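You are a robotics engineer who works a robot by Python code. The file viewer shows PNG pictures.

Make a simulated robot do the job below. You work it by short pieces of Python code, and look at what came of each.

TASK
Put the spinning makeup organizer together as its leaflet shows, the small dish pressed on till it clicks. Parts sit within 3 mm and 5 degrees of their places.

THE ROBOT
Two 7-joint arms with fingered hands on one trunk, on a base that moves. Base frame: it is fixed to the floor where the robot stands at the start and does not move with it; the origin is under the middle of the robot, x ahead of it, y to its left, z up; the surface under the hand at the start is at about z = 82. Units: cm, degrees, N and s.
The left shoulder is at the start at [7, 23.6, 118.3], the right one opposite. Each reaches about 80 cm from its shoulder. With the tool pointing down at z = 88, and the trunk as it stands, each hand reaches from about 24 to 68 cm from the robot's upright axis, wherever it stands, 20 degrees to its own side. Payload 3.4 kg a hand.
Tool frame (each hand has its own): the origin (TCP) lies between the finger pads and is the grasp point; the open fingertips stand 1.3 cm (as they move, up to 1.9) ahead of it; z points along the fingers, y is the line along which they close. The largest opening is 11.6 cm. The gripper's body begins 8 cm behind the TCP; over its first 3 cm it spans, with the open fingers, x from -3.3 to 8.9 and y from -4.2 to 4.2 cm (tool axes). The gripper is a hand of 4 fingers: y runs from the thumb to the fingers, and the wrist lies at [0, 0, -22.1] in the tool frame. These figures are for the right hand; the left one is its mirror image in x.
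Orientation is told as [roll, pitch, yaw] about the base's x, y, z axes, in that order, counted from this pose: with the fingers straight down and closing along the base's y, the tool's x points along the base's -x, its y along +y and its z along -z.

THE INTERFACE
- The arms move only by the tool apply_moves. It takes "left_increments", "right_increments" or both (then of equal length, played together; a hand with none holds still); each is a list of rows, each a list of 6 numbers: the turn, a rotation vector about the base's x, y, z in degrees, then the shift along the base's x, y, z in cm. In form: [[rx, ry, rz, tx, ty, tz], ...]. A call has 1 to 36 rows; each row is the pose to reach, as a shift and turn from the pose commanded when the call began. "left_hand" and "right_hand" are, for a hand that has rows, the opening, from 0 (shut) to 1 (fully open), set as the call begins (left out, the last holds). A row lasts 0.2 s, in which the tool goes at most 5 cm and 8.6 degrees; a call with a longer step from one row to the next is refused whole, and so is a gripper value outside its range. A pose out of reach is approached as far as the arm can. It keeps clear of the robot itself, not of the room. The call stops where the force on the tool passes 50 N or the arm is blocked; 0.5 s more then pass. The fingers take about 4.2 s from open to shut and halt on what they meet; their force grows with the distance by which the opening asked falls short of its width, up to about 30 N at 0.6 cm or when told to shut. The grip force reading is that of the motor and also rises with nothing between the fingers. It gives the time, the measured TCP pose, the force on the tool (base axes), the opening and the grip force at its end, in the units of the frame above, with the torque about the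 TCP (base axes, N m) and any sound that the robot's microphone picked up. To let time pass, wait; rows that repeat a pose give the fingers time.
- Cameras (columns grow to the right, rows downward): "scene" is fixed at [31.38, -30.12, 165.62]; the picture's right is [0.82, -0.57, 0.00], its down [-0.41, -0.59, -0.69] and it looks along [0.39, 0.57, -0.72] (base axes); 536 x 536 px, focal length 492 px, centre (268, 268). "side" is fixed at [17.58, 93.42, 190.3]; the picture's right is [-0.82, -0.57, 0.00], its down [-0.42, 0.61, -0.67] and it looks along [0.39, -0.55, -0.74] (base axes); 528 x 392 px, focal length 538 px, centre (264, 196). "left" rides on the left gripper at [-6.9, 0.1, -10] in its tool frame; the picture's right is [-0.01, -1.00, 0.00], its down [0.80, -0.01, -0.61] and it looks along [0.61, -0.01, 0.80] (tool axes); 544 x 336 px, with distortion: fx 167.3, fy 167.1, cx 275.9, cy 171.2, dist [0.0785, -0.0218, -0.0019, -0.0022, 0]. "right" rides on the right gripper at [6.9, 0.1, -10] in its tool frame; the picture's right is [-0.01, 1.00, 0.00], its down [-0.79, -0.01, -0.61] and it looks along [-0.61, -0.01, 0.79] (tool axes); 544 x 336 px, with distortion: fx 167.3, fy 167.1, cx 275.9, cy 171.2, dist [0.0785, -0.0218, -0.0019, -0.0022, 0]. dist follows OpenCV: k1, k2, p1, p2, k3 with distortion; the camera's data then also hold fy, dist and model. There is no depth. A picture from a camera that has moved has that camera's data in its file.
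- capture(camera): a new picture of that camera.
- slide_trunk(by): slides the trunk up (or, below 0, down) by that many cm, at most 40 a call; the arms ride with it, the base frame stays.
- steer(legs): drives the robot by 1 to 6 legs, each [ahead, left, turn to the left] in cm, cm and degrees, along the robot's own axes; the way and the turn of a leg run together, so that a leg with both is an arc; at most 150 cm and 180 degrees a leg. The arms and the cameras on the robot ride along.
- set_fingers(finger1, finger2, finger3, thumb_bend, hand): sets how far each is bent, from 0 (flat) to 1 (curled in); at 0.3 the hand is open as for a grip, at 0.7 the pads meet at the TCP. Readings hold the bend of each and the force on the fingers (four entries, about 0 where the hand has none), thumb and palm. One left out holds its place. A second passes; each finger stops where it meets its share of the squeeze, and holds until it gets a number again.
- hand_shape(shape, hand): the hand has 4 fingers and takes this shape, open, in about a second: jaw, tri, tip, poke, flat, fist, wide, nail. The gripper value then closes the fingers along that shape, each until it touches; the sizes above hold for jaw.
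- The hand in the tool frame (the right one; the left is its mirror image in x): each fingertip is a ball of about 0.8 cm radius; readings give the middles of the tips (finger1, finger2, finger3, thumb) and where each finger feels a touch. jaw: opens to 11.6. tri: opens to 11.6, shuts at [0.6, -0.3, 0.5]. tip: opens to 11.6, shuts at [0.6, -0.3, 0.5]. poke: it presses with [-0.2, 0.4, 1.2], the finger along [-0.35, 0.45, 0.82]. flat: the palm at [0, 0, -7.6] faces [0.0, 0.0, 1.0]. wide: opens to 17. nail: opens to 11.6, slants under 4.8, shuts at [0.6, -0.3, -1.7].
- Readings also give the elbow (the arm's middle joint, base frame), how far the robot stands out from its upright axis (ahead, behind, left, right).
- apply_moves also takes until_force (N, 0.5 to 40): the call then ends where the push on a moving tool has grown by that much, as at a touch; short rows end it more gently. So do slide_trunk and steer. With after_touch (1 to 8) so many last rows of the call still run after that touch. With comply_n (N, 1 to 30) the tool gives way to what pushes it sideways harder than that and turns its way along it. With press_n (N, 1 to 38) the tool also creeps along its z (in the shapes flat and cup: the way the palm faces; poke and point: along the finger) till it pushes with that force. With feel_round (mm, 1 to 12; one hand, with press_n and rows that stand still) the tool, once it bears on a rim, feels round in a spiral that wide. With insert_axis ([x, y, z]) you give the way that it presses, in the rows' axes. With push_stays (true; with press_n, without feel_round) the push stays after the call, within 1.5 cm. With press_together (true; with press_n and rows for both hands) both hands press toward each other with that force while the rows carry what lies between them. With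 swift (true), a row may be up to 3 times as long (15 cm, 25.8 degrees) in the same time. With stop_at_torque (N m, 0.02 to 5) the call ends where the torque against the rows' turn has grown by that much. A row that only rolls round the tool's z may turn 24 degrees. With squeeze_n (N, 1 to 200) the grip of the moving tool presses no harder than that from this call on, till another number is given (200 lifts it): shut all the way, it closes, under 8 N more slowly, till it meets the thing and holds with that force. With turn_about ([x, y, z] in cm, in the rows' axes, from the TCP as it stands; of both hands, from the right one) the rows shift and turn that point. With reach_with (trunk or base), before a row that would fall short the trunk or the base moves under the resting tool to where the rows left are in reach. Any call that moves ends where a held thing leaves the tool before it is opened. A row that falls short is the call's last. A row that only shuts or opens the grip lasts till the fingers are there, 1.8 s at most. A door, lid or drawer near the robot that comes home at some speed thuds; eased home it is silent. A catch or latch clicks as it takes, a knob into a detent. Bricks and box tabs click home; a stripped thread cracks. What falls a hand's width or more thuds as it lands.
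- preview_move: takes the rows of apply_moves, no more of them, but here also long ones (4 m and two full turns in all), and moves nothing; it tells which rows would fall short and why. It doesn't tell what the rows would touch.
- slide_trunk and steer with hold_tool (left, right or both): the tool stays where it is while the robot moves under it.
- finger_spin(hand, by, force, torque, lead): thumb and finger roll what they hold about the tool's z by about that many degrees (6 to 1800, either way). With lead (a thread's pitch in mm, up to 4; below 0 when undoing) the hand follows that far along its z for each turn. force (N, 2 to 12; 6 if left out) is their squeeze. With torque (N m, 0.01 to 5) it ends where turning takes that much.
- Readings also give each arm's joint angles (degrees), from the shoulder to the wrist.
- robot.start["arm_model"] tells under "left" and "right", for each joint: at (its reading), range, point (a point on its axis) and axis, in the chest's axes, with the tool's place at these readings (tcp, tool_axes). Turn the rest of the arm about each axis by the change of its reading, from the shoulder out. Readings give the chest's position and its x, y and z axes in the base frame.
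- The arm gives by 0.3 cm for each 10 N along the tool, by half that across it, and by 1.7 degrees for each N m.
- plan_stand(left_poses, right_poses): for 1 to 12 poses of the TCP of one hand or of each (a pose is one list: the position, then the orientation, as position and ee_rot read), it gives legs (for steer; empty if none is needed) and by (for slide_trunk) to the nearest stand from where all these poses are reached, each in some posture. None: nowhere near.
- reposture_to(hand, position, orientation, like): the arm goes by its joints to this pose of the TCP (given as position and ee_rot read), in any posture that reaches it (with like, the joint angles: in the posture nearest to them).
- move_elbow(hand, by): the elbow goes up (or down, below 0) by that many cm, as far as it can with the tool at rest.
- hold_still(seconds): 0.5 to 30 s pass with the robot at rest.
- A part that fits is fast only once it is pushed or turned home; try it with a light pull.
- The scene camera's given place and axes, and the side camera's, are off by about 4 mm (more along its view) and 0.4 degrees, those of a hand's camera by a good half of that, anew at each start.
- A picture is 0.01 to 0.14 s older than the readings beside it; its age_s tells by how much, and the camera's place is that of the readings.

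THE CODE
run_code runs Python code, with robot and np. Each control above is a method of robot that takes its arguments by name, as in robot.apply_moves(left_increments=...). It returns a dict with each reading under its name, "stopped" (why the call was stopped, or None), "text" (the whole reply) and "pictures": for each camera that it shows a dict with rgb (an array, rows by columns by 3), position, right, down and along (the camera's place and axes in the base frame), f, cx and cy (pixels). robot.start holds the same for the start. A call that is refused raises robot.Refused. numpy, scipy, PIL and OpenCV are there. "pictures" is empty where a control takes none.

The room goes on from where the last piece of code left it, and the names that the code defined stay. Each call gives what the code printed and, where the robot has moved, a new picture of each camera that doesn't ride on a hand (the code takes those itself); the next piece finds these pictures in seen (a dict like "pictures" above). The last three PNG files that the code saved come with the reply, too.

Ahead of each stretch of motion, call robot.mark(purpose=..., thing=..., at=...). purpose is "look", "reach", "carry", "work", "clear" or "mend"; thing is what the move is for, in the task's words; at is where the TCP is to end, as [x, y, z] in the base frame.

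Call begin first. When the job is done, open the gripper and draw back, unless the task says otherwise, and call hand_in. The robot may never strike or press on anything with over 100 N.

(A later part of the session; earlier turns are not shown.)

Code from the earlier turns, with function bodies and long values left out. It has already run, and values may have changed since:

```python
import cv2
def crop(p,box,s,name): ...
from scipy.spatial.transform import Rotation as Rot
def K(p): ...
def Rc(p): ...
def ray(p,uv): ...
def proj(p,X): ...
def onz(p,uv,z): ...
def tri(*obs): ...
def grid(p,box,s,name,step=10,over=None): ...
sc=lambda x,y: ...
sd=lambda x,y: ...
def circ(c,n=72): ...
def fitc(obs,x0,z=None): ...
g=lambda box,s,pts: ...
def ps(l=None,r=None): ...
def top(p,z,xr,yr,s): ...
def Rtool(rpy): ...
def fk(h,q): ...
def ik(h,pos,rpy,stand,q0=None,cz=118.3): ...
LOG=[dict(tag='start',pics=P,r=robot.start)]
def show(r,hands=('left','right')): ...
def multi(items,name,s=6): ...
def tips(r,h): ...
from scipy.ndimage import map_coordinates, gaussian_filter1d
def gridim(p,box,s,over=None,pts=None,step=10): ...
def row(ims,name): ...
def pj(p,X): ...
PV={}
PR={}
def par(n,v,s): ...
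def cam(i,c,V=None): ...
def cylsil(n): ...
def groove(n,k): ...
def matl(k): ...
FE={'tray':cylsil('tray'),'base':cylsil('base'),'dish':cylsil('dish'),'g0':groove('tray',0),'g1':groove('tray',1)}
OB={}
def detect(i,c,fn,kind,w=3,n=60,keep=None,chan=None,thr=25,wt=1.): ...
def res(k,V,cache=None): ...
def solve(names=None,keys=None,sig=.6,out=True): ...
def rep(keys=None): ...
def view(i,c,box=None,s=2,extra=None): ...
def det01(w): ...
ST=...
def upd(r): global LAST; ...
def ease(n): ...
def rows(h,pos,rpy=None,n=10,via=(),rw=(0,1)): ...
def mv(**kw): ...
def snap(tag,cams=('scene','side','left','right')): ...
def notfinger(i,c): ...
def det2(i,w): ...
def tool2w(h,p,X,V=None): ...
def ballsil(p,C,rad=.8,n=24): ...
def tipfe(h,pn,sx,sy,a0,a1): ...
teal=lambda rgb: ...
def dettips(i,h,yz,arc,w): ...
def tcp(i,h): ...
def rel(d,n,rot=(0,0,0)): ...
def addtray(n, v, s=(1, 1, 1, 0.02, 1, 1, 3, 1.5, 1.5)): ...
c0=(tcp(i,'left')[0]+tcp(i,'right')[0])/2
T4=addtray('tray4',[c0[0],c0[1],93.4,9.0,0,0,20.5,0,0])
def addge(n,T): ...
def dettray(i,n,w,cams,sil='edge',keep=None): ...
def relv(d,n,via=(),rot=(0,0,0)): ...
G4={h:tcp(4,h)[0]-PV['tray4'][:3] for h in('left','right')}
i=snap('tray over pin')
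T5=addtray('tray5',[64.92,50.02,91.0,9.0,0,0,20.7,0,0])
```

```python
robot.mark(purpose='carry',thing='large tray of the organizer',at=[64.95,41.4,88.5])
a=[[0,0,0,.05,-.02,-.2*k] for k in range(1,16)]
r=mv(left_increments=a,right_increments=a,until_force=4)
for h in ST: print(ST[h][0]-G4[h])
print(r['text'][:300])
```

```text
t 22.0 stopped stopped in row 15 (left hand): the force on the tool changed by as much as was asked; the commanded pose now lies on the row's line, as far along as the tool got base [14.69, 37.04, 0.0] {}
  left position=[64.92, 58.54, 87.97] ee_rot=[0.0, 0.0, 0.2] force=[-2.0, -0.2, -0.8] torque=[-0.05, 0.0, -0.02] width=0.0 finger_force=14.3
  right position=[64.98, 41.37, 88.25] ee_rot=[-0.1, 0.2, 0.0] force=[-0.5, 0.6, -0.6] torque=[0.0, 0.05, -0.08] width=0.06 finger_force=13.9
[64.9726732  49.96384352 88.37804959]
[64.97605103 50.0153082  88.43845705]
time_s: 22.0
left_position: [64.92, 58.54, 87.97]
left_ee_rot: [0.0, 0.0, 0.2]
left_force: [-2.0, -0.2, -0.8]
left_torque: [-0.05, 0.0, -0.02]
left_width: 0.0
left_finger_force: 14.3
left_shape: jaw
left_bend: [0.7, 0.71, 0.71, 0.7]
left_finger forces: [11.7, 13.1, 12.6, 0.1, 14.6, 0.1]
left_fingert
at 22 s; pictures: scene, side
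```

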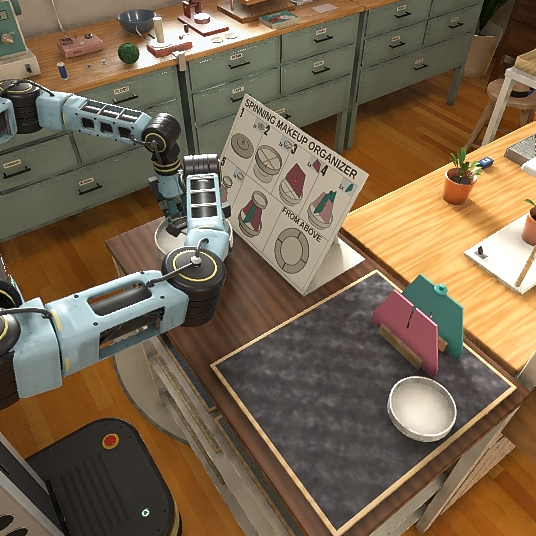

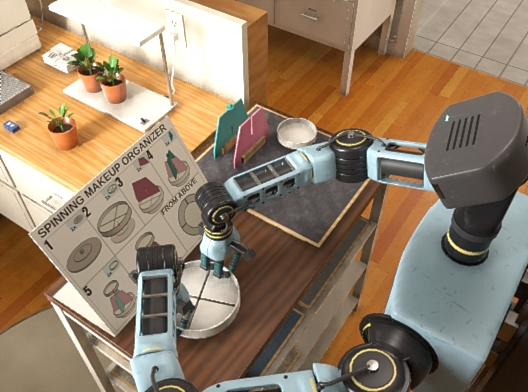

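```python
robot.mark(purpose='work',thing='large tray of the organizer',at=[64.95,41.4,88.1])
a=[[0,0,0,0,0,-.12],[0,0,0,0,0,-.25],[0,0,0,0,0,-.25],[0,0,0,0,0,-.25]]
r=mv(left_increments=a,right_increments=a);print(r['left_mean force'],r['right_mean force'])
if r['left_force'][2]+r['right_force'][2]>4:
    robot.mark(purpose='clear',thing='large tray of the organizer',at=[64.95,41.4,88.1])
    r=mv(left_increments=[[0]*6],right_increments=[[0]*6],left_hand=.16,right_hand=.16)
    l=rows('left',[52.7,34,100],[0,0,125],26,via=[[65,58.6,100]],rw=(.08,1));rr=rows('right',[72,6,104],[0,0,90],26,via=[[65,41.4,104]],rw=(.1,1))
    print(np.round(l[:8],1),np.round(rr[:8],1))
    print(robot.preview_move(left_increments=l,right_increments=rr)['text'])
```

```text
t 22.9 stopped None base [14.7, 37.04, 0.0] {}
  left position=[64.91, 58.52, 87.97] ee_rot=[0.0, -0.3, 0.1] force=[-0.4, -0.7, 6.0] torque=[-0.02, -0.08, -0.05] width=0.0 finger_force=13.7
  right position=[64.98, 41.37, 88.31] ee_rot=[-0.1, 0.1, -0.1] force=[0.9, 1.1, 2.8] torque=[0.02, -0.03, -0.1] width=0.09 finger_force=13.7
[-0.51, -0.24, 5.38] [0.7, 0.49, 2.23]
t 26.7 stopped None base [14.69, 37.04, 0.0] {}
  left position=[65.03, 58.48, 88.21] ee_rot=[-0.1, -0.3, 0.2] force=[0.0, -0.1, 2.3] torque=[-0.01, 0.05, 0.04] width=1.87 finger_force=0.1
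  right position=[65.01, 41.34, 88.18] ee_rot=[-0.1, 0.1, 0.1] force=[-0.1, 0.7, 1.3] torque=[0.02, -0.01, 0.0] width=2.08 finger_force=0.0
[[-0.   0.   0.  -0.   0.   0.1]
 [-0.   0.   0.  -0.  -0.   0.5]
 [-0.   0.   0.5 -0.  -0.   1.1]
 [-0.   0.   2.  -0.1 -0.1  1.9]
 [-0.   0.   4.5 -0.2 -0.4  2.9]
 [-0.   0.   8.1 -0.4 -0.8  4. ]
 [-0.   0.  12.6 -0.8 -1.5  5.2]
 [-0.   0.  17.9 -1.3 -2.4  6.3]] [[ 0.   0.   0.   0.  -0.   0.2]
 [ 0.   0.   0.   0.  -0.   0.6]
 [ 0.   0.   0.1  0.  -0.1  1.4]
 [ 0.   0.   0.8  0.  -0.2  2.5]
 [ 0.   0.   2.3  0.1 -0.6  3.8]
 [ 0.   0.   4.6  0.2 -1.2  5.3]
 [ 0.   0.   7.6  0.4 -2.1  6.8]
 [ 0.   0.  11.3  0.7 -3.5  8.4]]
every row is in reach
left fingertips at the last pose, as now bent (base frame): [[50.1, 34.6, 99.2], [52.2, 31.4, 99.2], [55.0, 33.4, 99.3], [52.9, 36.5, 99.3]]
right fingertips at the last pose, as now bent (base frame): [[70.3, 4.0, 103.4], [70.3, 7.8, 103.4], [73.7, 7.8, 103.4], [73.8, 4.0, 103.4]]
at 27 s; pictures: scene, side
```

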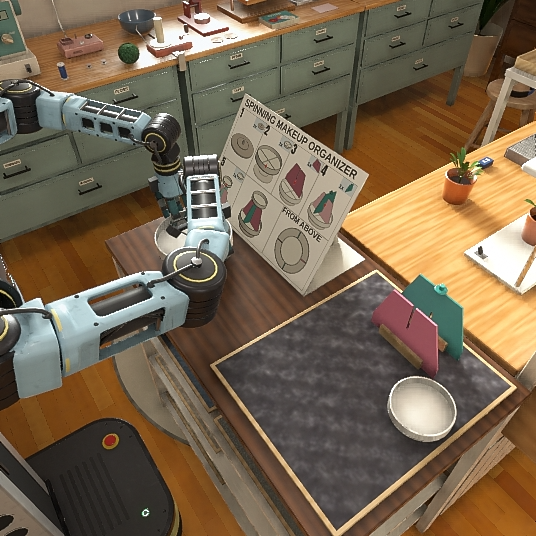

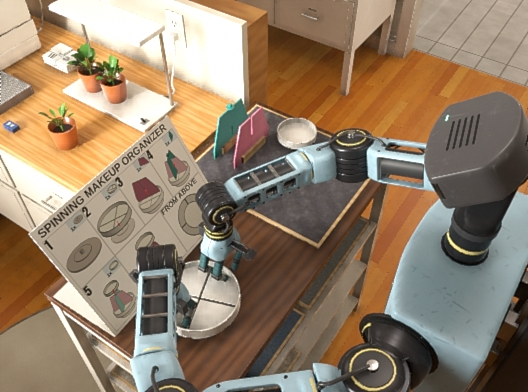

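```python
robot.mark(purpose='clear',thing='large tray of the organizer',at=[65,41.4,91.7])
a=[[0,0,0,0,0,z] for z in(.4,1.2,2.3,3.5)]
r=mv(left_increments=a,right_increments=a)
robot.mark(purpose='reach',thing='pink divider panel',at=[85.8,1.5,92])
l=rows('left',[52.7,34,100],[0,0,125],24,via=[[64,56,99]]);rr=rows('right',[72,6,104],[0,0,90],24,via=[[65,37,102]])
r=mv(left_increments=l,right_increments=rr,left_hand=1.0,right_hand=.22)
if r['stopped'] is None:
    r=upd(robot.steer(legs=[[-6.96,-16.3,55]],hold_tool='right'));show(r);print(r['text'])
```

```text
t 28.1 stopped None base [14.69, 37.04, 0.0] {}
  left position=[64.98, 58.59, 91.42] ee_rot=[0.1, -0.1, 0.1] force=[-0.8, 0.4, 0.0] torque=[0.0, -0.03, -0.01] width=1.85 finger_force=0.0
  right position=[65.04, 41.37, 91.5] ee_rot=[-0.1, 0.1, 0.1] force=[0.4, 1.0, 0.2] torque=[0.01, -0.01, 0.0] width=2.08 finger_force=0.0
t 34.1 stopped None base [14.69, 37.04, 0.0] {}
  left position=[52.75, 33.79, 100.05] ee_rot=[0.1, 0.1, 125.1] force=[-0.5, 0.0, -0.6] torque=[-0.02, 0.0, -0.02] width=11.59 finger_force=0.1
  right position=[72.0, 5.81, 104.04] ee_rot=[0.1, -0.2, 90.0] force=[0.2, -0.2, -0.1] torque=[-0.03, 0.01, 0.01] width=2.8 finger_force=0.0
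t 42.3 stopped None base [15.87, 19.71, 54.7] {}
  left position=[41.06, 48.63, 100.05] ee_rot=[0.2, 0.2, 179.6] force=[-0.7, -0.3, -0.6] torque=[0.02, 0.02, 0.0] width=11.59 finger_force=0.1
  right position=[72.21, 5.05, 103.93] ee_rot=[0.1, -0.2, 89.6] force=[-0.3, 0.7, -0.7] torque=[0.01, 0.01, 0.01] width=2.8 finger_force=0.1
time_s: 42.3
left_position: [41.06, 48.63, 100.05]
left_ee_rot: [0.2, 0.2, 179.6]
left_force: [-0.7, -0.3, -0.6]
left_torque: [0.02, 0.02, 0.0]
left_width: 11.59
left_finger_force: 0.1
left_shape: jaw
left_bend: [0.3, 0.3, 0.3, 0.3]
left_finger forces: [0.0, 0.0, 0.0, 0.1, 0.0, 0.0]
left_fingertips: [[-1.9, 6.66, 0.45], [1.93, 6.57, 0.49], [1.86, -6.64, 0.48], [-1.8, -6.72, 0.35]]
left_joint angles: [90.7, 13.2, -84.2, 101.9, -88.1, 95.3, 123.7]
left_elbow: [13.94, 63.34, 119.52]
right_position: [72.21, 5.05, 103.93]
right_ee_rot: [0.1, -0.2, 89.6]
right_force: [-0.3, 0.7, -0.7]
right_torque: [0.01, 0.01, 0.01]
right_width: 2.8
right_finger_force: 0.1
right_shape: jaw
right_bend: [0.61, 0.61, 0.61, 0.61]
right_finger forces: [0.0, 0.0, 0.1, 0.0, 0.0, 0.0]
right_fingertips: [[1.96, 2.06, 0.43], [-1.85, 2.11, 0.39], [-1.9, -2.04, 0.38], [1.99, -2.1, 0.37]]
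right_joint angles: [88.6, 130.7, -74.8, 120.4, -81.8, 101.5, 45.9]
right_elbow: [49.34, -13.7, 119.82]
trunk travel left (down, up): [-69.2, 24.8]
robot x, y, heading: [15.87, 19.71, 54.7]
stands out: [45.7, 26.3, 32.0, 60.4]
chest position: [16.77, 19.52, 118.47]
chest axes: [[0.576, 0.8174, -0.0014], [-0.8174, 0.5761, 0.0019], [0.0024, 0.0, 1.0]]
at 42 s; pictures: scene, side
```

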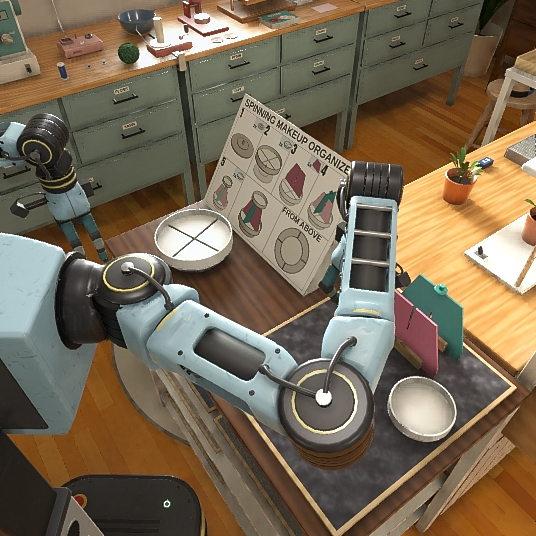

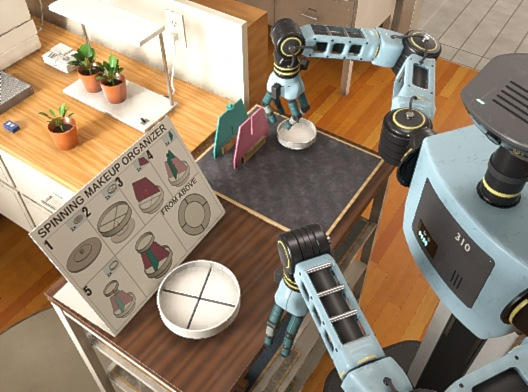

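```python
i=snap('standB')
for c in('left','right'):par(c+'6',[0]*6,[.12]*3+[.12]*3)
T6=addtray('tray6',[64.95,50.0,88.4,9.0,0,0,21,0,0]);addge('tray6',T6)
for w in(4,2):
    dettray(6,'tray6',w,('side','scene'));kf=notfinger(6,'left')
    detect(6,'left','tray6','sil',w,60,keep=kf,thr=18)
    for k in(0,1):detect(6,'left',f'tray6g{k}','dark',w,20,keep=kf)
    for c in('left','right'):
        for k in range(4):detect(6,c,f'm{k}','bright',w,24,thr=35,keep=notfinger(6,c))
    detect(6,'right','tray6','sil',w,40,keep=notfinger(6,'right'))
    solve(sig=1.5 if w==4 else .3,out=w==2 and ['tray6','base','left6','right6','left','right','side','scene','dish'])
rep([k for k in OB if k[0]==6])
row([view(6,'left',s=2.3)],'a.png');row([view(6,'right',s=2.3)],'b.png');row([view(6,'side',(145,250,255,350),7),view(6,'scene',(145,195,245,285),7)],'c.png')
```

```text
snap 6
scene [-0.17, 0.1, -0.16, 0.19, 0.19, -0.12] +- [0.16, 0.18, 0.1, 0.1, 0.09, 0.07]
side [-0.04, 0.39, 0.12, 0.16, -0.22, -0.3] +- [0.2, 0.19, 0.15, 0.08, 0.09, 0.08]
left [-0.0, 0.07, 0.06, 0.36, 0.14, -0.06] +- [0.04, 0.04, 0.05, 0.1, 0.1, 0.07]
right [0.29, -0.12, 0.29, -0.07, 0.12, -0.08] +- [0.02, 0.03, 0.05, 0.08, 0.07, 0.07]
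base [64.95, 50.05, 83.12, 6.92, 82.99] +- [0.05, 0.04, 0.08, 0.02, 0.14]
dish [77.6, -10.41, 86.12, 5.8, 83.89] +- [0.06, 0.05, 0.09, 0.03, 0.1]
left6 [0.02, -0.08, -0.03, -0.05, -0.02, 0.01] +- [0.08, 0.08, 0.09, 0.1, 0.1, 0.08]
right6 [-0.02, 0.01, 0.08, -0.01, 0.01, 0.01] +- [0.08, 0.07, 0.07, 0.09, 0.1, 0.09]
tray6 [64.93, 49.98, 88.55, 9.01, 0.0, 0.0, 20.11, 0.1, -0.11] +- [0.05, 0.04, 0.07, 0.01, 1.0, 1.0, 0.23, 0.22, 0.26]
(6, 'side', 'tray6') 59 med -0.07 mad 0.12 | (6, 'side', 'tray6g0') 20 med -0.05 mad 0.12 | (6, 'side', 'tray6g1') 20 med -0.08 mad 0.08 | (6, 'scene', 'tray6') 57 med -0.01 mad 0.11 | (6, 'scene', 'tray6g0') 20 med 0.02 mad 0.07 | (6, 'scene', 'tray6g1') 20 med -0.01 mad 0.03 | (6, 'left', 'tray6') 54 med 0.01 mad 0.15 | (6, 'left', 'tray6g0') 20 med -0.13 mad 0.13 | (6, 'left', 'tray6g1') 20 med -0.07 mad 0.07 | (6, 'left', 'm0') 14 med -0.02 mad 0.05 | (6, 'right', 'm0') 15 med -0.02 mad 0.07 | (6, 'right', 'm1') 13 med 0.06 mad 0.07 | (6, 'right', 'm2') 4 med -0.05 mad 0.05 | (6, 'right', 'tray6') 32 med -0.05 mad 0.11 |
at 42 s; pictures: a.png, b.png, c.png
```

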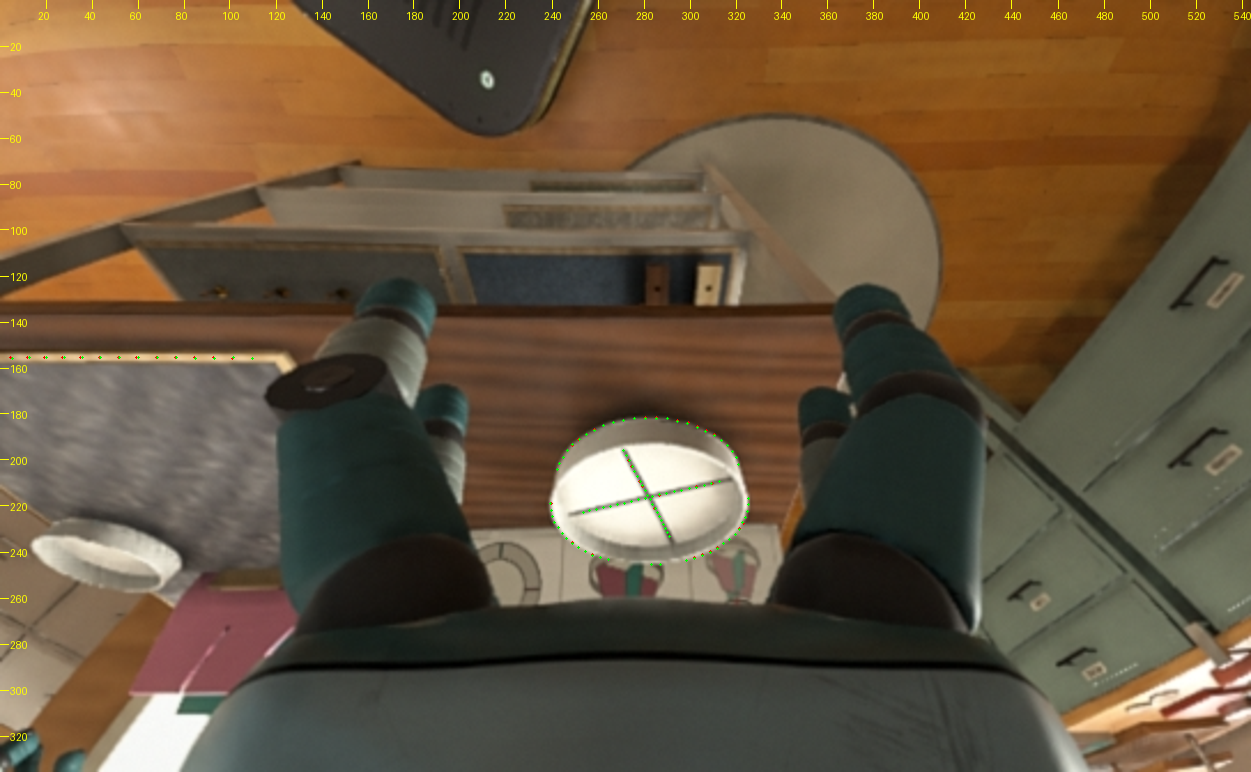

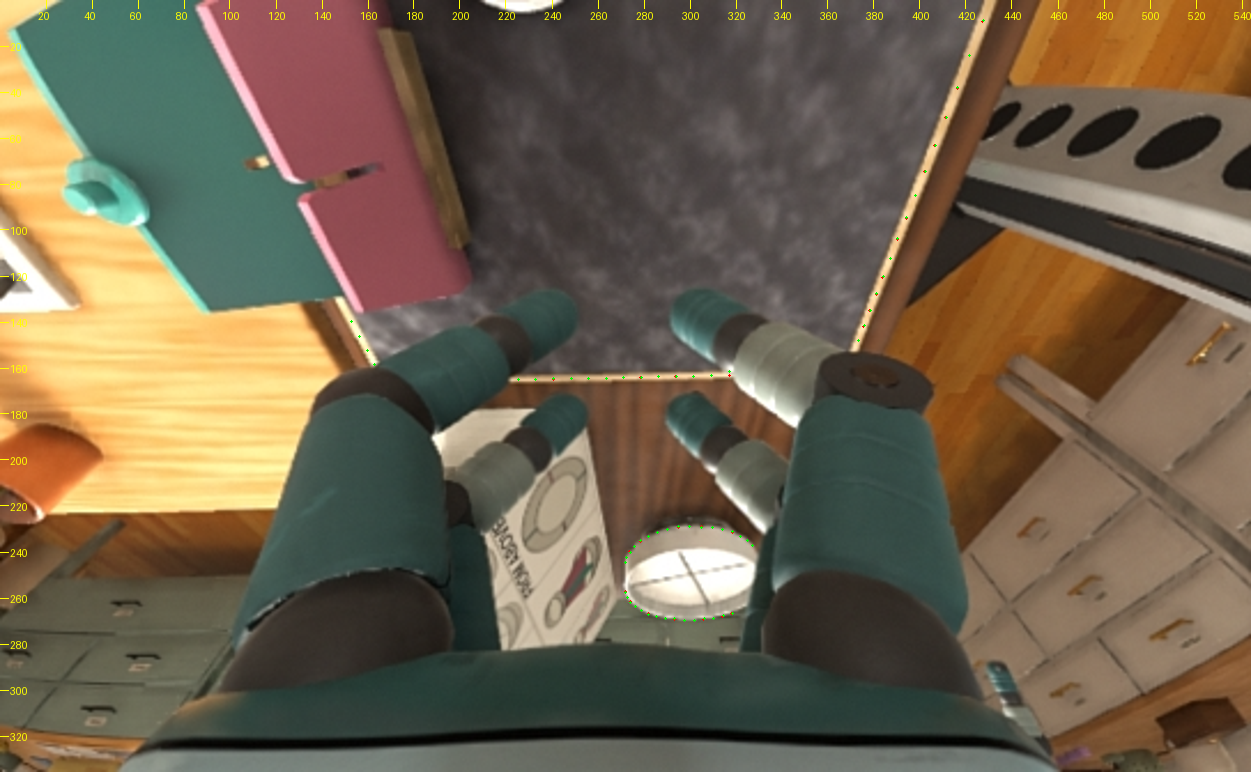

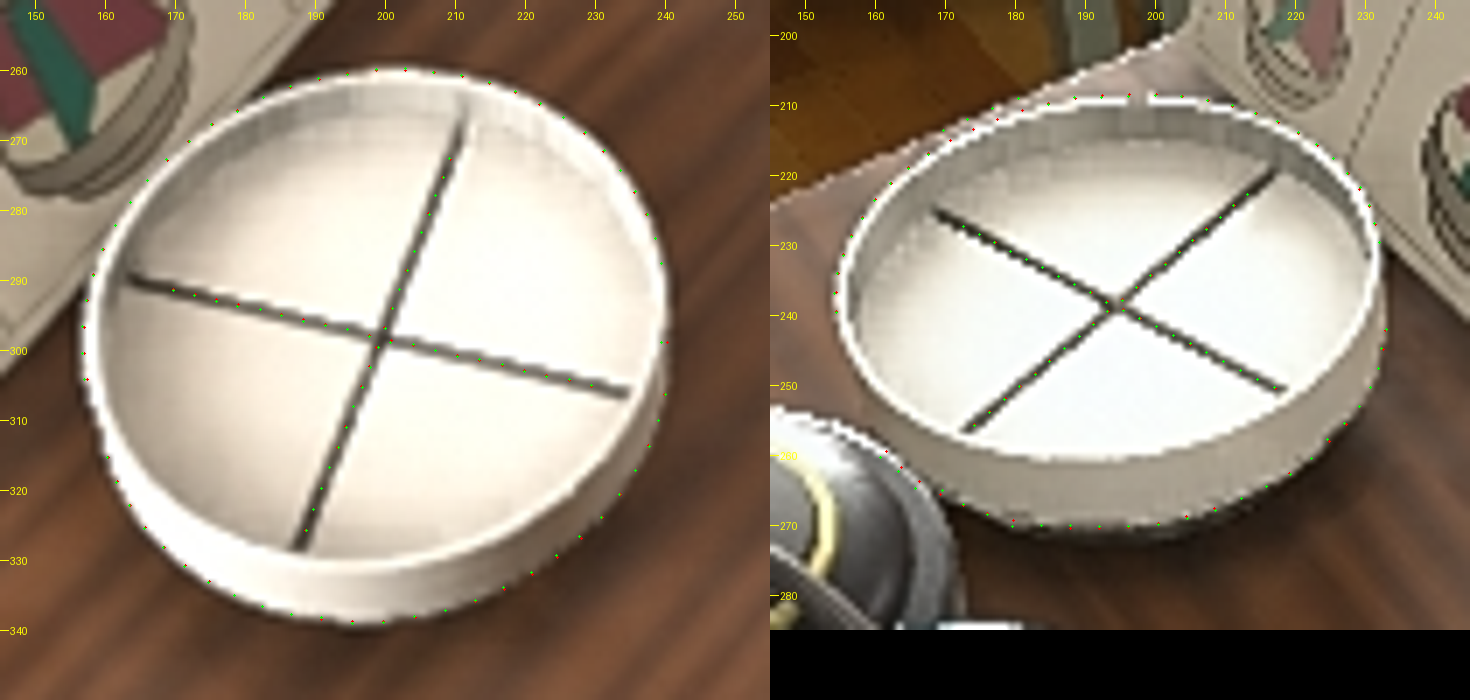

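```python
par('pshape',[5.1,8.0,13.5,2.4,.2,.26,6.7],[.3,.3,.6,.6,.03,.05,.6])
def PT(V,n):
    v=V[n];Rm=Rot.from_euler('xyz',[v[4],v[5],v[3]],degrees=True).as_matrix();return Rm,v[:3]
def pedges(V,pink):
    a,b,H,hv,th,sw,sd_=V['pshape']
    E=[((a,0),(b,-H+hv)),((b,-H+hv),(b,-H)),((b,-H),(.5,-H)),((-.5,-H),(-b,-H)),((-b,-H),(-b,-H+hv)),((-b,-H+hv),(-a,0)),((-a,0),(-(sw if pink else 1.7),0)),(((sw if pink else 1.7),0),(a,0))]
    E+=[((-sw,0),(-sw,-sd_)),((sw,-sd_),(sw,0))] if pink else [((sw,-H),(sw,-sd_)),((-sw,-sd_),(-sw,-H))]
    return np.array(E,float)
def pvis(V,p,n,k,pink):
    Rm,o=PT(V,n);A,B=pedges(V,pink)[k];d=B-A;nn=np.array([-d[1],d[0]])/np.linalg.norm(d);c=Rm.T@(p['position']-o)
    return A,B,(c[[0,2]]-A)@nn>0,np.sign(c[1]),Rm,o
def addpanel(n,v,pink,s=(1,1,1,3,3,3)):
    par(n,v,s)
    for k in range(10):
        for mode in('mid','near','far','p','m'):
            def f(V,p,t,k=k,mode=mode):
                A,B,vis,sg,Rm,o=pvis(V,p,n,k,pink);u=A+np.outer(.08+.84*t,B-A)
                return np.c_[u[:,0],np.full(len(t),V['pshape'][4]*{'mid':0,'near':sg,'far':-sg,'p':1,'m':-1}[mode]),u[:,1]]@Rm.T+o
            FE[f'{n}_{k}{mode}']=f
def outline(n,pink,m=12):
    t=np.linspace(-.095,1.095,m);return np.vstack([FE[f'{n}_{k}{md}'](PV,cam(0,'side'),t) for k in range(10) for md in'pm'])
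def detrgb(i,c,fn,w=2,n=12,keep=None,thr=12,wt=1.):
    i%=len(LOG);p=cam(i,c);t=(np.arange(n)+.5)/n;X=FE[fn](PV,p,t);uv=pj(p,X);tg=pj(p,FE[fn](PV,p,t+1e-5))-uv
    tg/=np.linalg.norm(tg,axis=1)[:,None]+1e-15;nr=np.c_[tg[:,1],-tg[:,0]];rgb=p['rgb'].astype(float);H,W=rgb.shape[:2];s=np.arange(-w-3,w+3.01,.1);T=[];U=[];N=[]
    for j in range(n):
        if not(2<uv[j,0]<W-2 and 2<uv[j,1]<H-2) or (keep is not None and not keep(uv[j],X[j])):continue
        e=np.sqrt(np.mean([(gaussian_filter1d(np.mean([map_coordinates(rgb[...,ch],[uv[j,1]+s*nr[j,1]+o*tg[j,1]-.5,uv[j,0]+s*nr[j,0]+o*tg[j,0]-.5],order=1,mode='nearest') for o in(-1,0,1)],0),4,order=1)*10)**2 for ch in range(3)],0))
        k=np.argmax(np.where(np.abs(s)<=w,e,-1))
        if e[k]<thr or abs(s[k])>w-.15:continue
        sl=slice(k-10,k+11);ww=np.maximum(e[sl]-.5*e[k],0);T.append(t[j]);U.append(uv[j]+(s[sl]*ww).sum()/ww.sum()*nr[j]);N.append(nr[j])
    OB.pop((i,c,fn),None)
    if len(T)>2:
        OB[(i,c,fn)]=(np.array(T),np.array(U),np.array(N),wt)
        if c in('left','right') and f'{c}{i}' not in PV: par(f'{c}{i}',[0]*6,[.09]*3+[.1]*3)
def colmask(i,c,pink,d=5):
    hsv=cv2.cvtColor(LOG[i]['pics'][c]['rgb'],cv2.COLOR_RGB2HSV).astype(int)
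    m=((hsv[...,0]>160)&(hsv[...,1]>50)) if pink else ((hsv[...,0]>70)&(hsv[...,0]<92)&(hsv[...,1]>70))
    m=cv2.dilate(cv2.morphologyEx(m.astype(np.uint8),cv2.MORPH_OPEN,np.ones((2,2))),np.ones((d,d)));return lambda uv,X:bool(m[int(uv[1]),int(uv[0])])
def detpanel(i,c,n,pink,w,ks=range(10),keep=None):
    p=cam(i,c);cm=colmask(i,c,pink,int(2*w+3));kp=cm if keep is None else (lambda uv,X:cm(uv,X) and keep(uv,X))
    for k in[k for k in OB if k[:2]==(i,c) and k[2].startswith(n+'_')]:OB.pop(k)
    for k in ks:
        vis=pvis(PV,p,n,k,pink)[2];t=np.array([.5,.51]);a=pj(p,FE[f'{n}_{k}near'](PV,p,t));b=pj(p,FE[f'{n}_{k}far'](PV,p,t));tg=(a[1]-a[0])/np.linalg.norm(a[1]-a[0]);d=b[0]-a[0];wd=abs(tg[0]*d[1]-tg[1]*d[0])
        m=4 if k in(1,4) else 12 if k in(0,5) else 7
        if k>=8 and(c in('scene','side') or not vis):continue
        if not vis:detrgb(i,c,f'{n}_{k}near',w,m,kp)
        elif k in(6,7) and wd<5:detect(i,c,f'{n}_{k}mid','bright',w,m,kp,thr=15)
        elif k<8:detrgb(i,c,f'{n}_{k}far',min(w,max(1.2,wd*.6)) if w<2.5 else w,m,kp,wt=.5)
addpanel('pink0',[85.6,1.5,96,90.6,0,0],True,(1,1,1,2,3,.2));addpanel('green0',[92.6,1.7,96,90.6,0,0],False,(1,1,1,2,3,.2))
for w in(4,2,1.5):
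    for i,c in[(5,'scene'),(6,'side'),(6,'right'),(1,'right'),(4,'right')]:
        detpanel(i,c,'pink0',True,min(w,2.5) if c!='right' else w,[0,1,4,5,6,7])
        if (i,c)!=(4,'right'):
            pm=colmask(i,c,True,3);detpanel(i,c,'green0',False,min(w,2.5) if c!='right' else w,[0,1,4,5,6,7],keep=lambda uv,X:not pm(uv,X))
    ks=[k for k in OB if k[2][:5] in('pink0','green')];solve(['pink0','green0','pshape'],ks,sig=1.5 if w==4 else .4,out=w<2)
ex=np.vstack([outline('pink0',True),outline('green0',False)])
row([view(5,'scene',(360,265,480,390),7,ex),view(6,'side',(205,90,285,175),10,ex)],'a.png');row([view(6,'right',(0,0,220,150),4.5,ex),view(1,'right',(235,150,340,245),7,ex)],'b.png')
```

```text
pink0 [85.35, 1.61, 95.74, 90.65, 1.09, -0.03] +- [0.03, 0.04, 0.04, 0.29, 0.68, 0.18]
green0 [92.03, 1.76, 95.39, 92.58, 0.5, 0.01] +- [0.14, 0.04, 0.15, 0.57, 1.26, 0.19]
pshape [5.24, 8.54, 12.81, 3.09, 0.2, 0.26, 6.7] +- [0.05, 0.11, 0.46, 0.46, 0.03, 0.05, 0.6]
at 42 s; pictures: a.png, b.png
```

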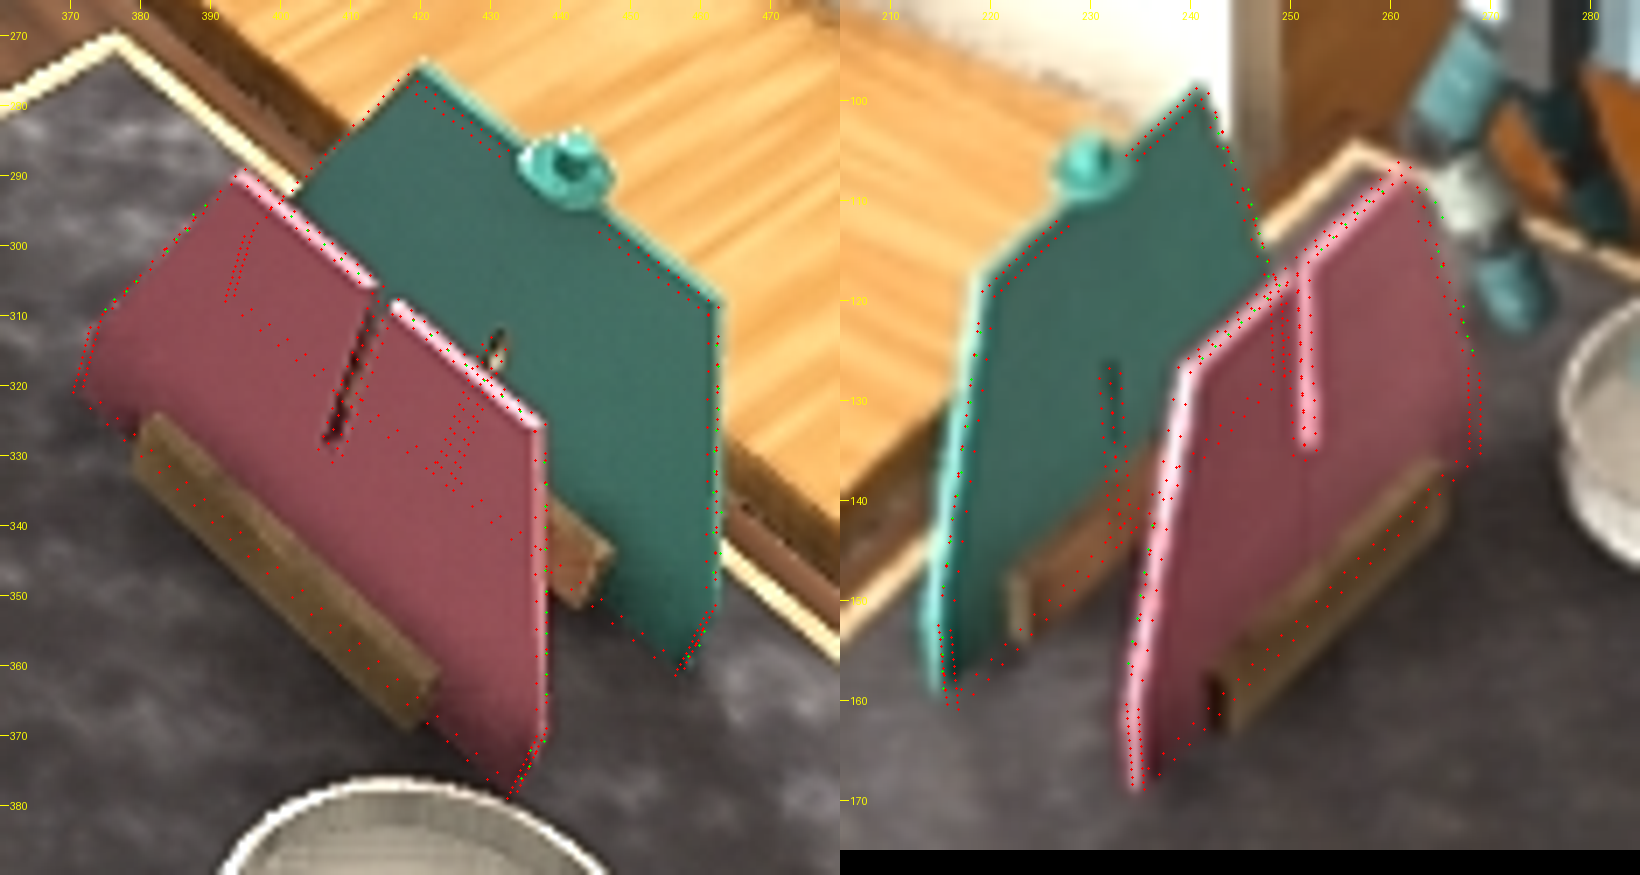

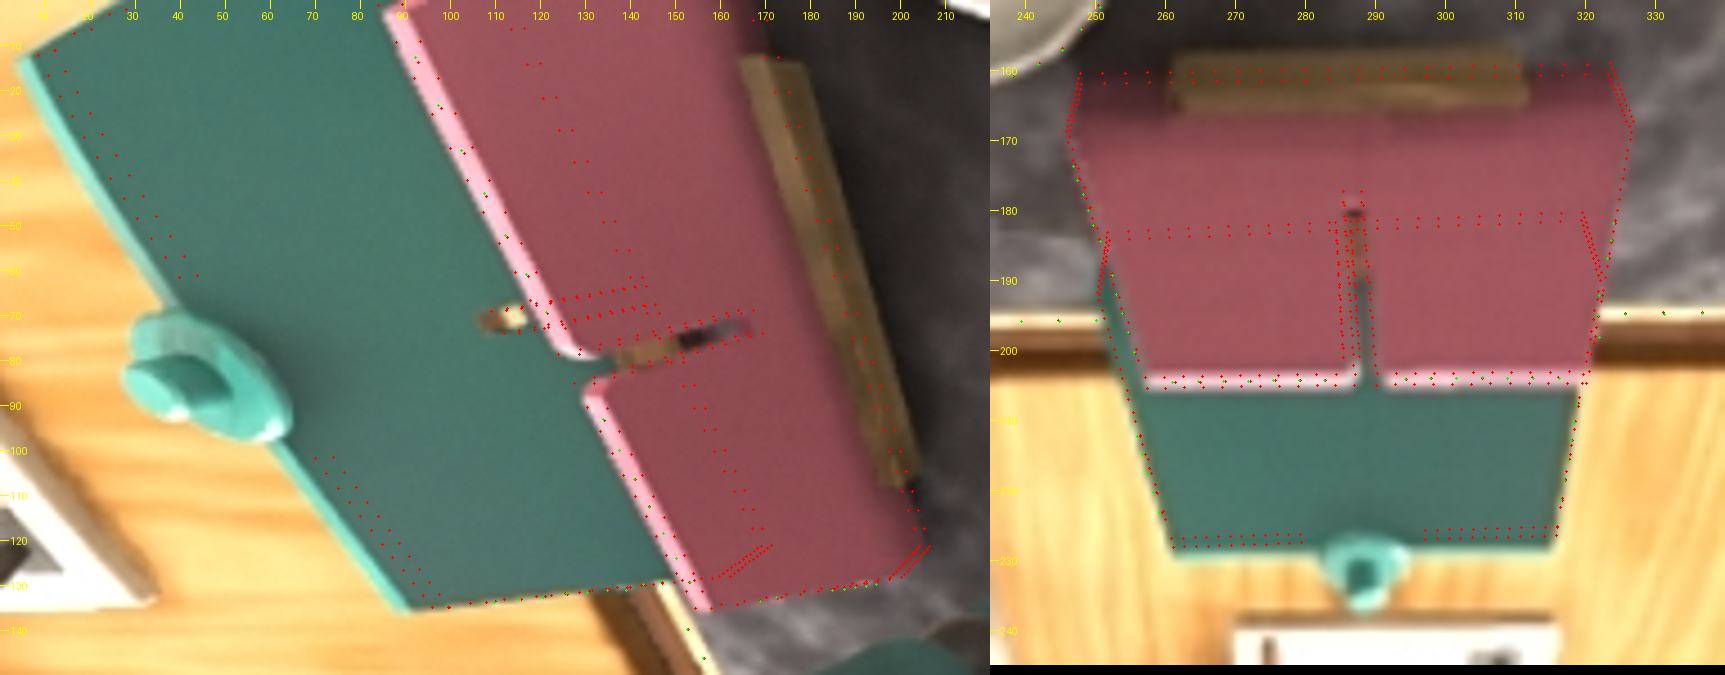

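```python
PV['green0']=np.array([92.4,1.7,95.75,90.6,1,0])
for w in(2,1.5):
    for i,c in[(5,'scene'),(6,'side'),(6,'right'),(1,'right'),(4,'right')]:
        detpanel(i,c,'pink0',True,w,[0,1,4,5,6,7])
        for k in(2,3):detect(i,c,f'pink0_{k}near','edge',w,16,keep=lambda uv,X:5.6<abs(X[1]-1.6)<7.8,chan=lambda a:300*(a[...,0]-a[...,1])/(a[...,0]+a[...,1]+10),thr=8)
        if (i,c)!=(4,'right'):
            pm=colmask(i,c,True,3);detpanel(i,c,'green0',False,w,[0,1,4,5],keep=lambda uv,X:not pm(uv,X))
            for k in(6,7):detect(i,c,f'green0_{k}near','edge',w,7,chan=lambda a:a[...,1])
    ks=[k for k in OB if k[2][:5] in('pink0','green')];solve(['pink0','green0','pshape'],ks,sig=.4,out=w<2)
ex=np.vstack([outline('pink0',True),outline('green0',False)])
row([view(5,'scene',(360,265,480,390),7,ex),view(6,'side',(205,90,285,175),10,ex)],'a.png');row([view(6,'right',(0,0,220,150),4.5,ex),view(1,'right',(235,150,340,245),7,ex)],'b.png')
row([gridim(cam(2,'right'),(220,215,340,290),8),gridim(cam(4,'right'),(15,215,135,325),7)],'c.png')
p=cam(4,'left');X=onz(p,[(536,112.5)],PV['tray4'][2]-1.74+.15);print('groove half length',np.linalg.norm(X[:2]-PV['tray4'][:2]))
print([np.linalg.norm(x[:2]-PV['tray'][:2]).round(2) for x in onz(cam(1,'scene'),[(312,334),(253,343.3),(326.7,386.3)],PV['tray'][5])])
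```

```text
pink0 [85.34, 1.6, 95.75, 90.45, 1.15, -0.04] +- [0.03, 0.04, 0.04, 0.23, 0.53, 0.18]
green0 [92.39, 1.71, 95.74, 90.82, 0.52, -0.0] +- [0.08, 0.04, 0.07, 0.32, 1.15, 0.19]
pshape [5.23, 8.5, 12.79, 3.05, 0.21, 0.26, 6.7] +- [0.05, 0.12, 0.19, 0.41, 0.03, 0.05, 0.6]
groove half length 8.394515471630196
[np.float64(8.58), np.float64(8.43), np.float64(8.24)]
at 42 s; pictures: a.png, b.png, c.png
```

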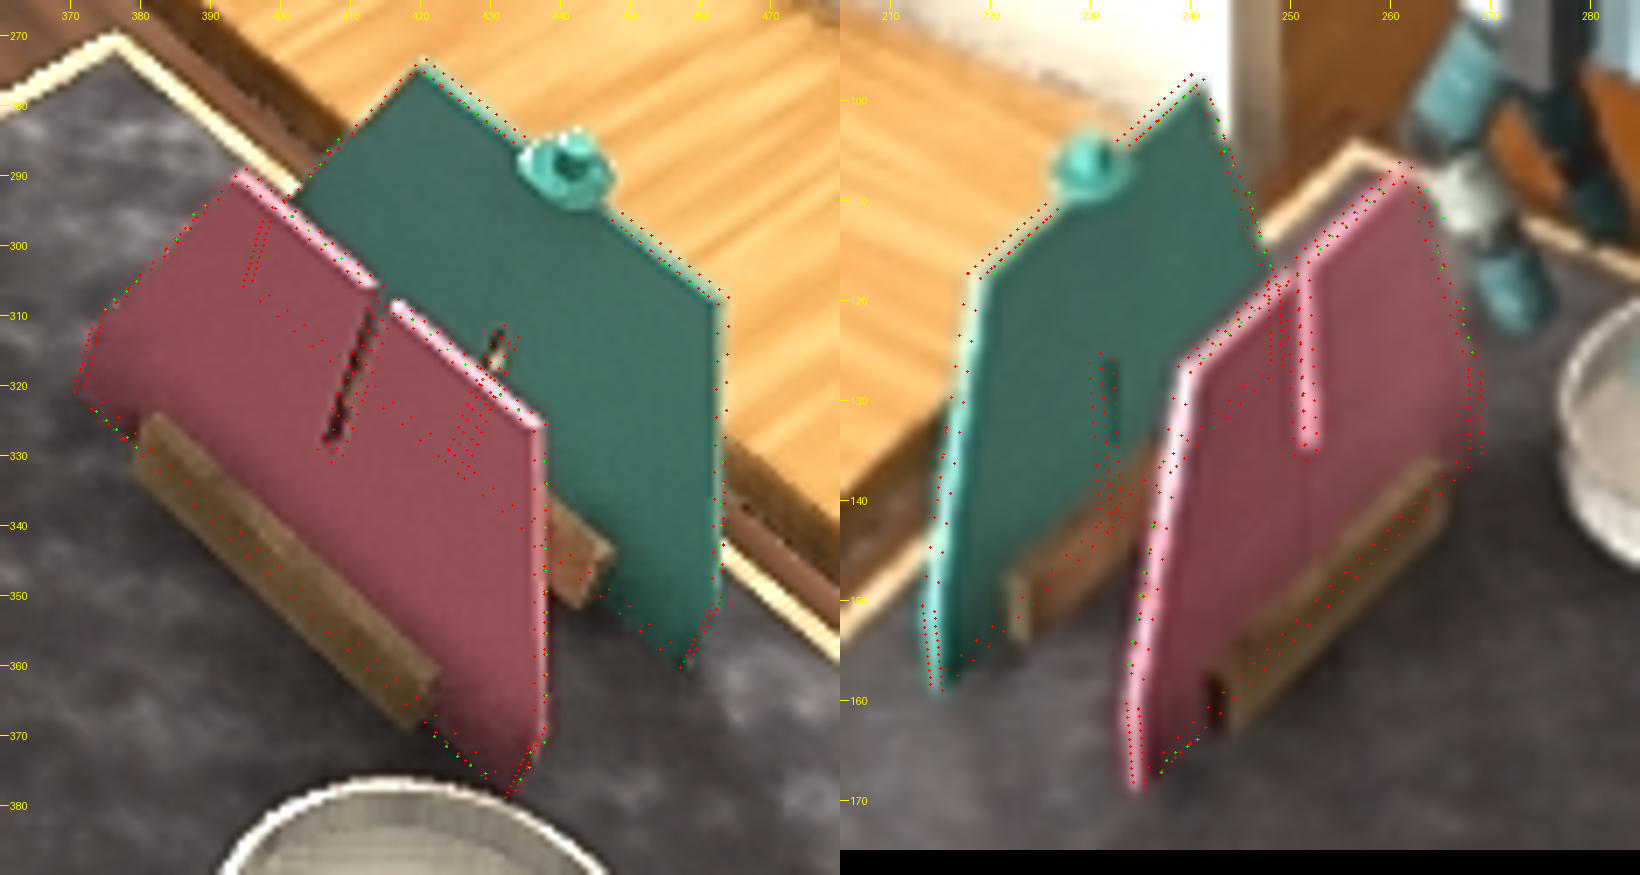

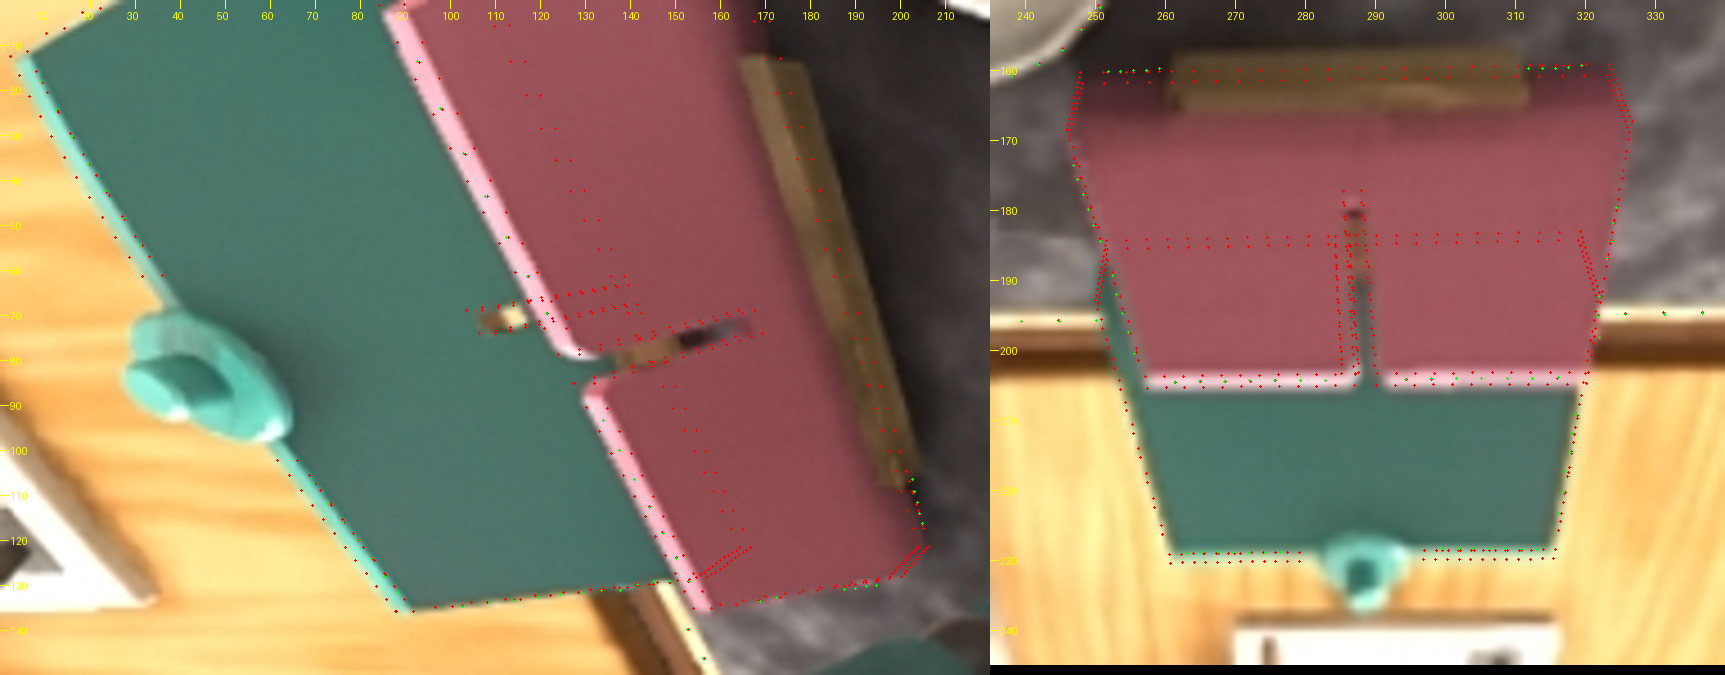

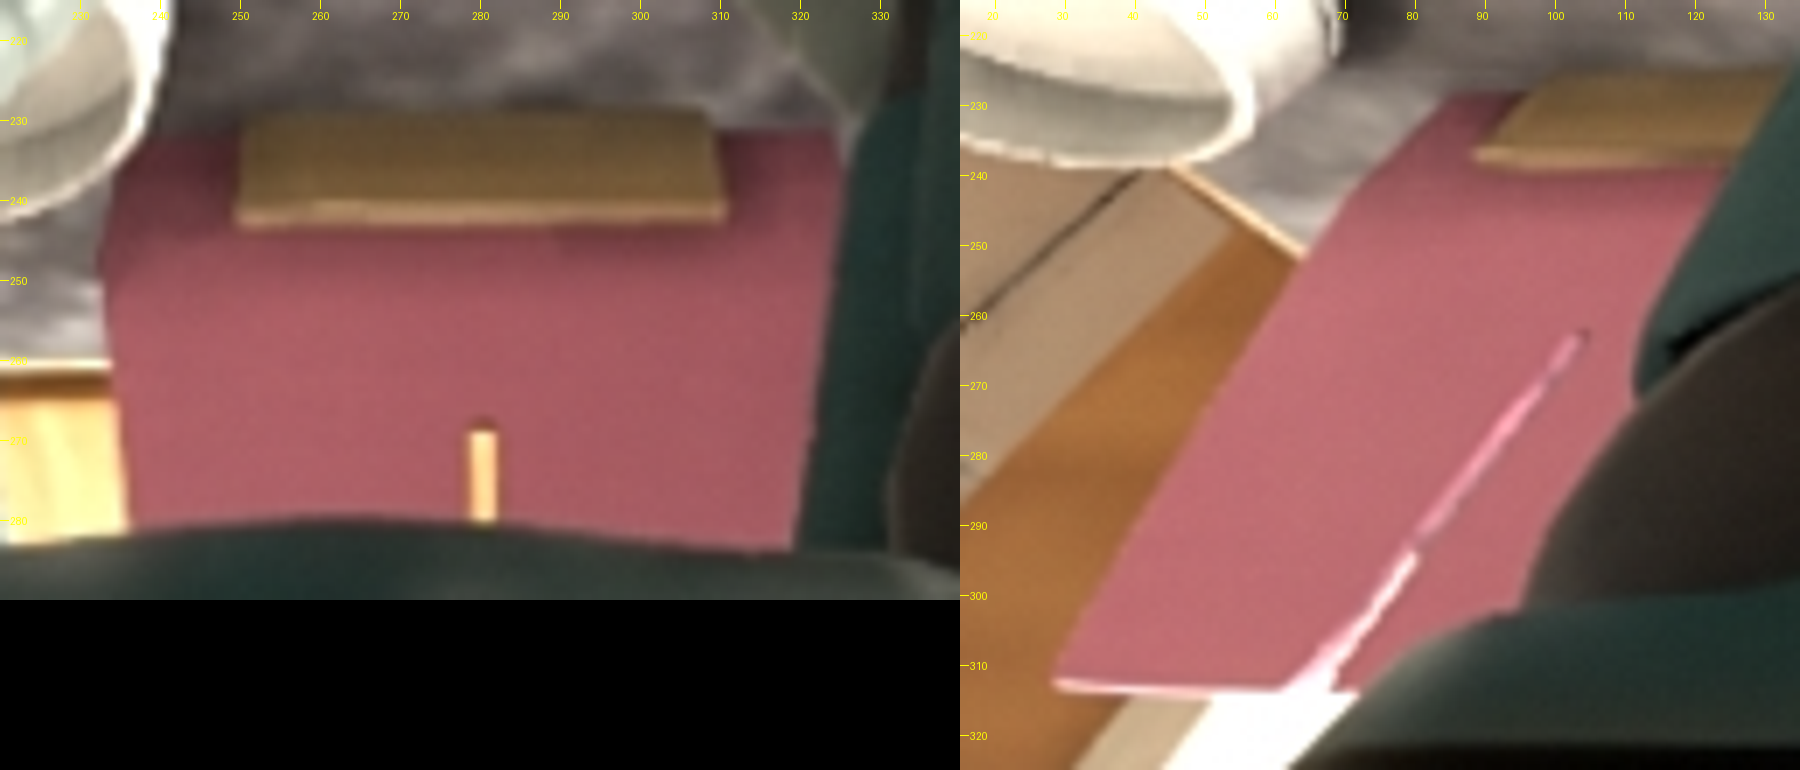

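```python
PV['pshape']=np.array([5.2,8.38,12.95,3.4,.2,.26,6.5]);PR['pshape']=(PV['pshape'].copy(),np.array([.1,.1,.2,.4,.02,.03,.3]))
def fuse(i,h='right'):
    a,o=tcp(i,h);ST[h]=((a+ST[h][0])/2,(o+((ST[h][1]-o+180)%360-180)/2));print('fused',ST[h][0].round(2),ST[h][1].round(2))
fuse(6)
robot.mark(purpose='reach',thing='pink divider panel',at=[85.35,1.6,92.2])
r=mv(right_increments=rows('right',[85.35,1.6,98.5],[0,0,90.55],10,via=[[85.35,1.6,104]]))
i=snap('over pink');fuse(i)
row([view(i,'right',(140,0,410,260),4,ex)],'a.png')
```

```text
fused [ 72.17   5.15 103.93] [ 2.000e-02 -2.200e-01  8.966e+01]
t 44.6 stopped None base [15.87, 19.71, 54.7] {}
  right position=[85.39, 1.69, 98.49] ee_rot=[0.0, 0.0, 90.7] force=[-0.3, -0.1, 0.5] torque=[0.01, 0.03, 0.01] width=2.8 finger_force=0.0
snap 7
fused [85.39  1.7  98.49] [2.000e-02 8.000e-02 9.072e+01]
at 45 s; pictures: scene, side, a.png
```

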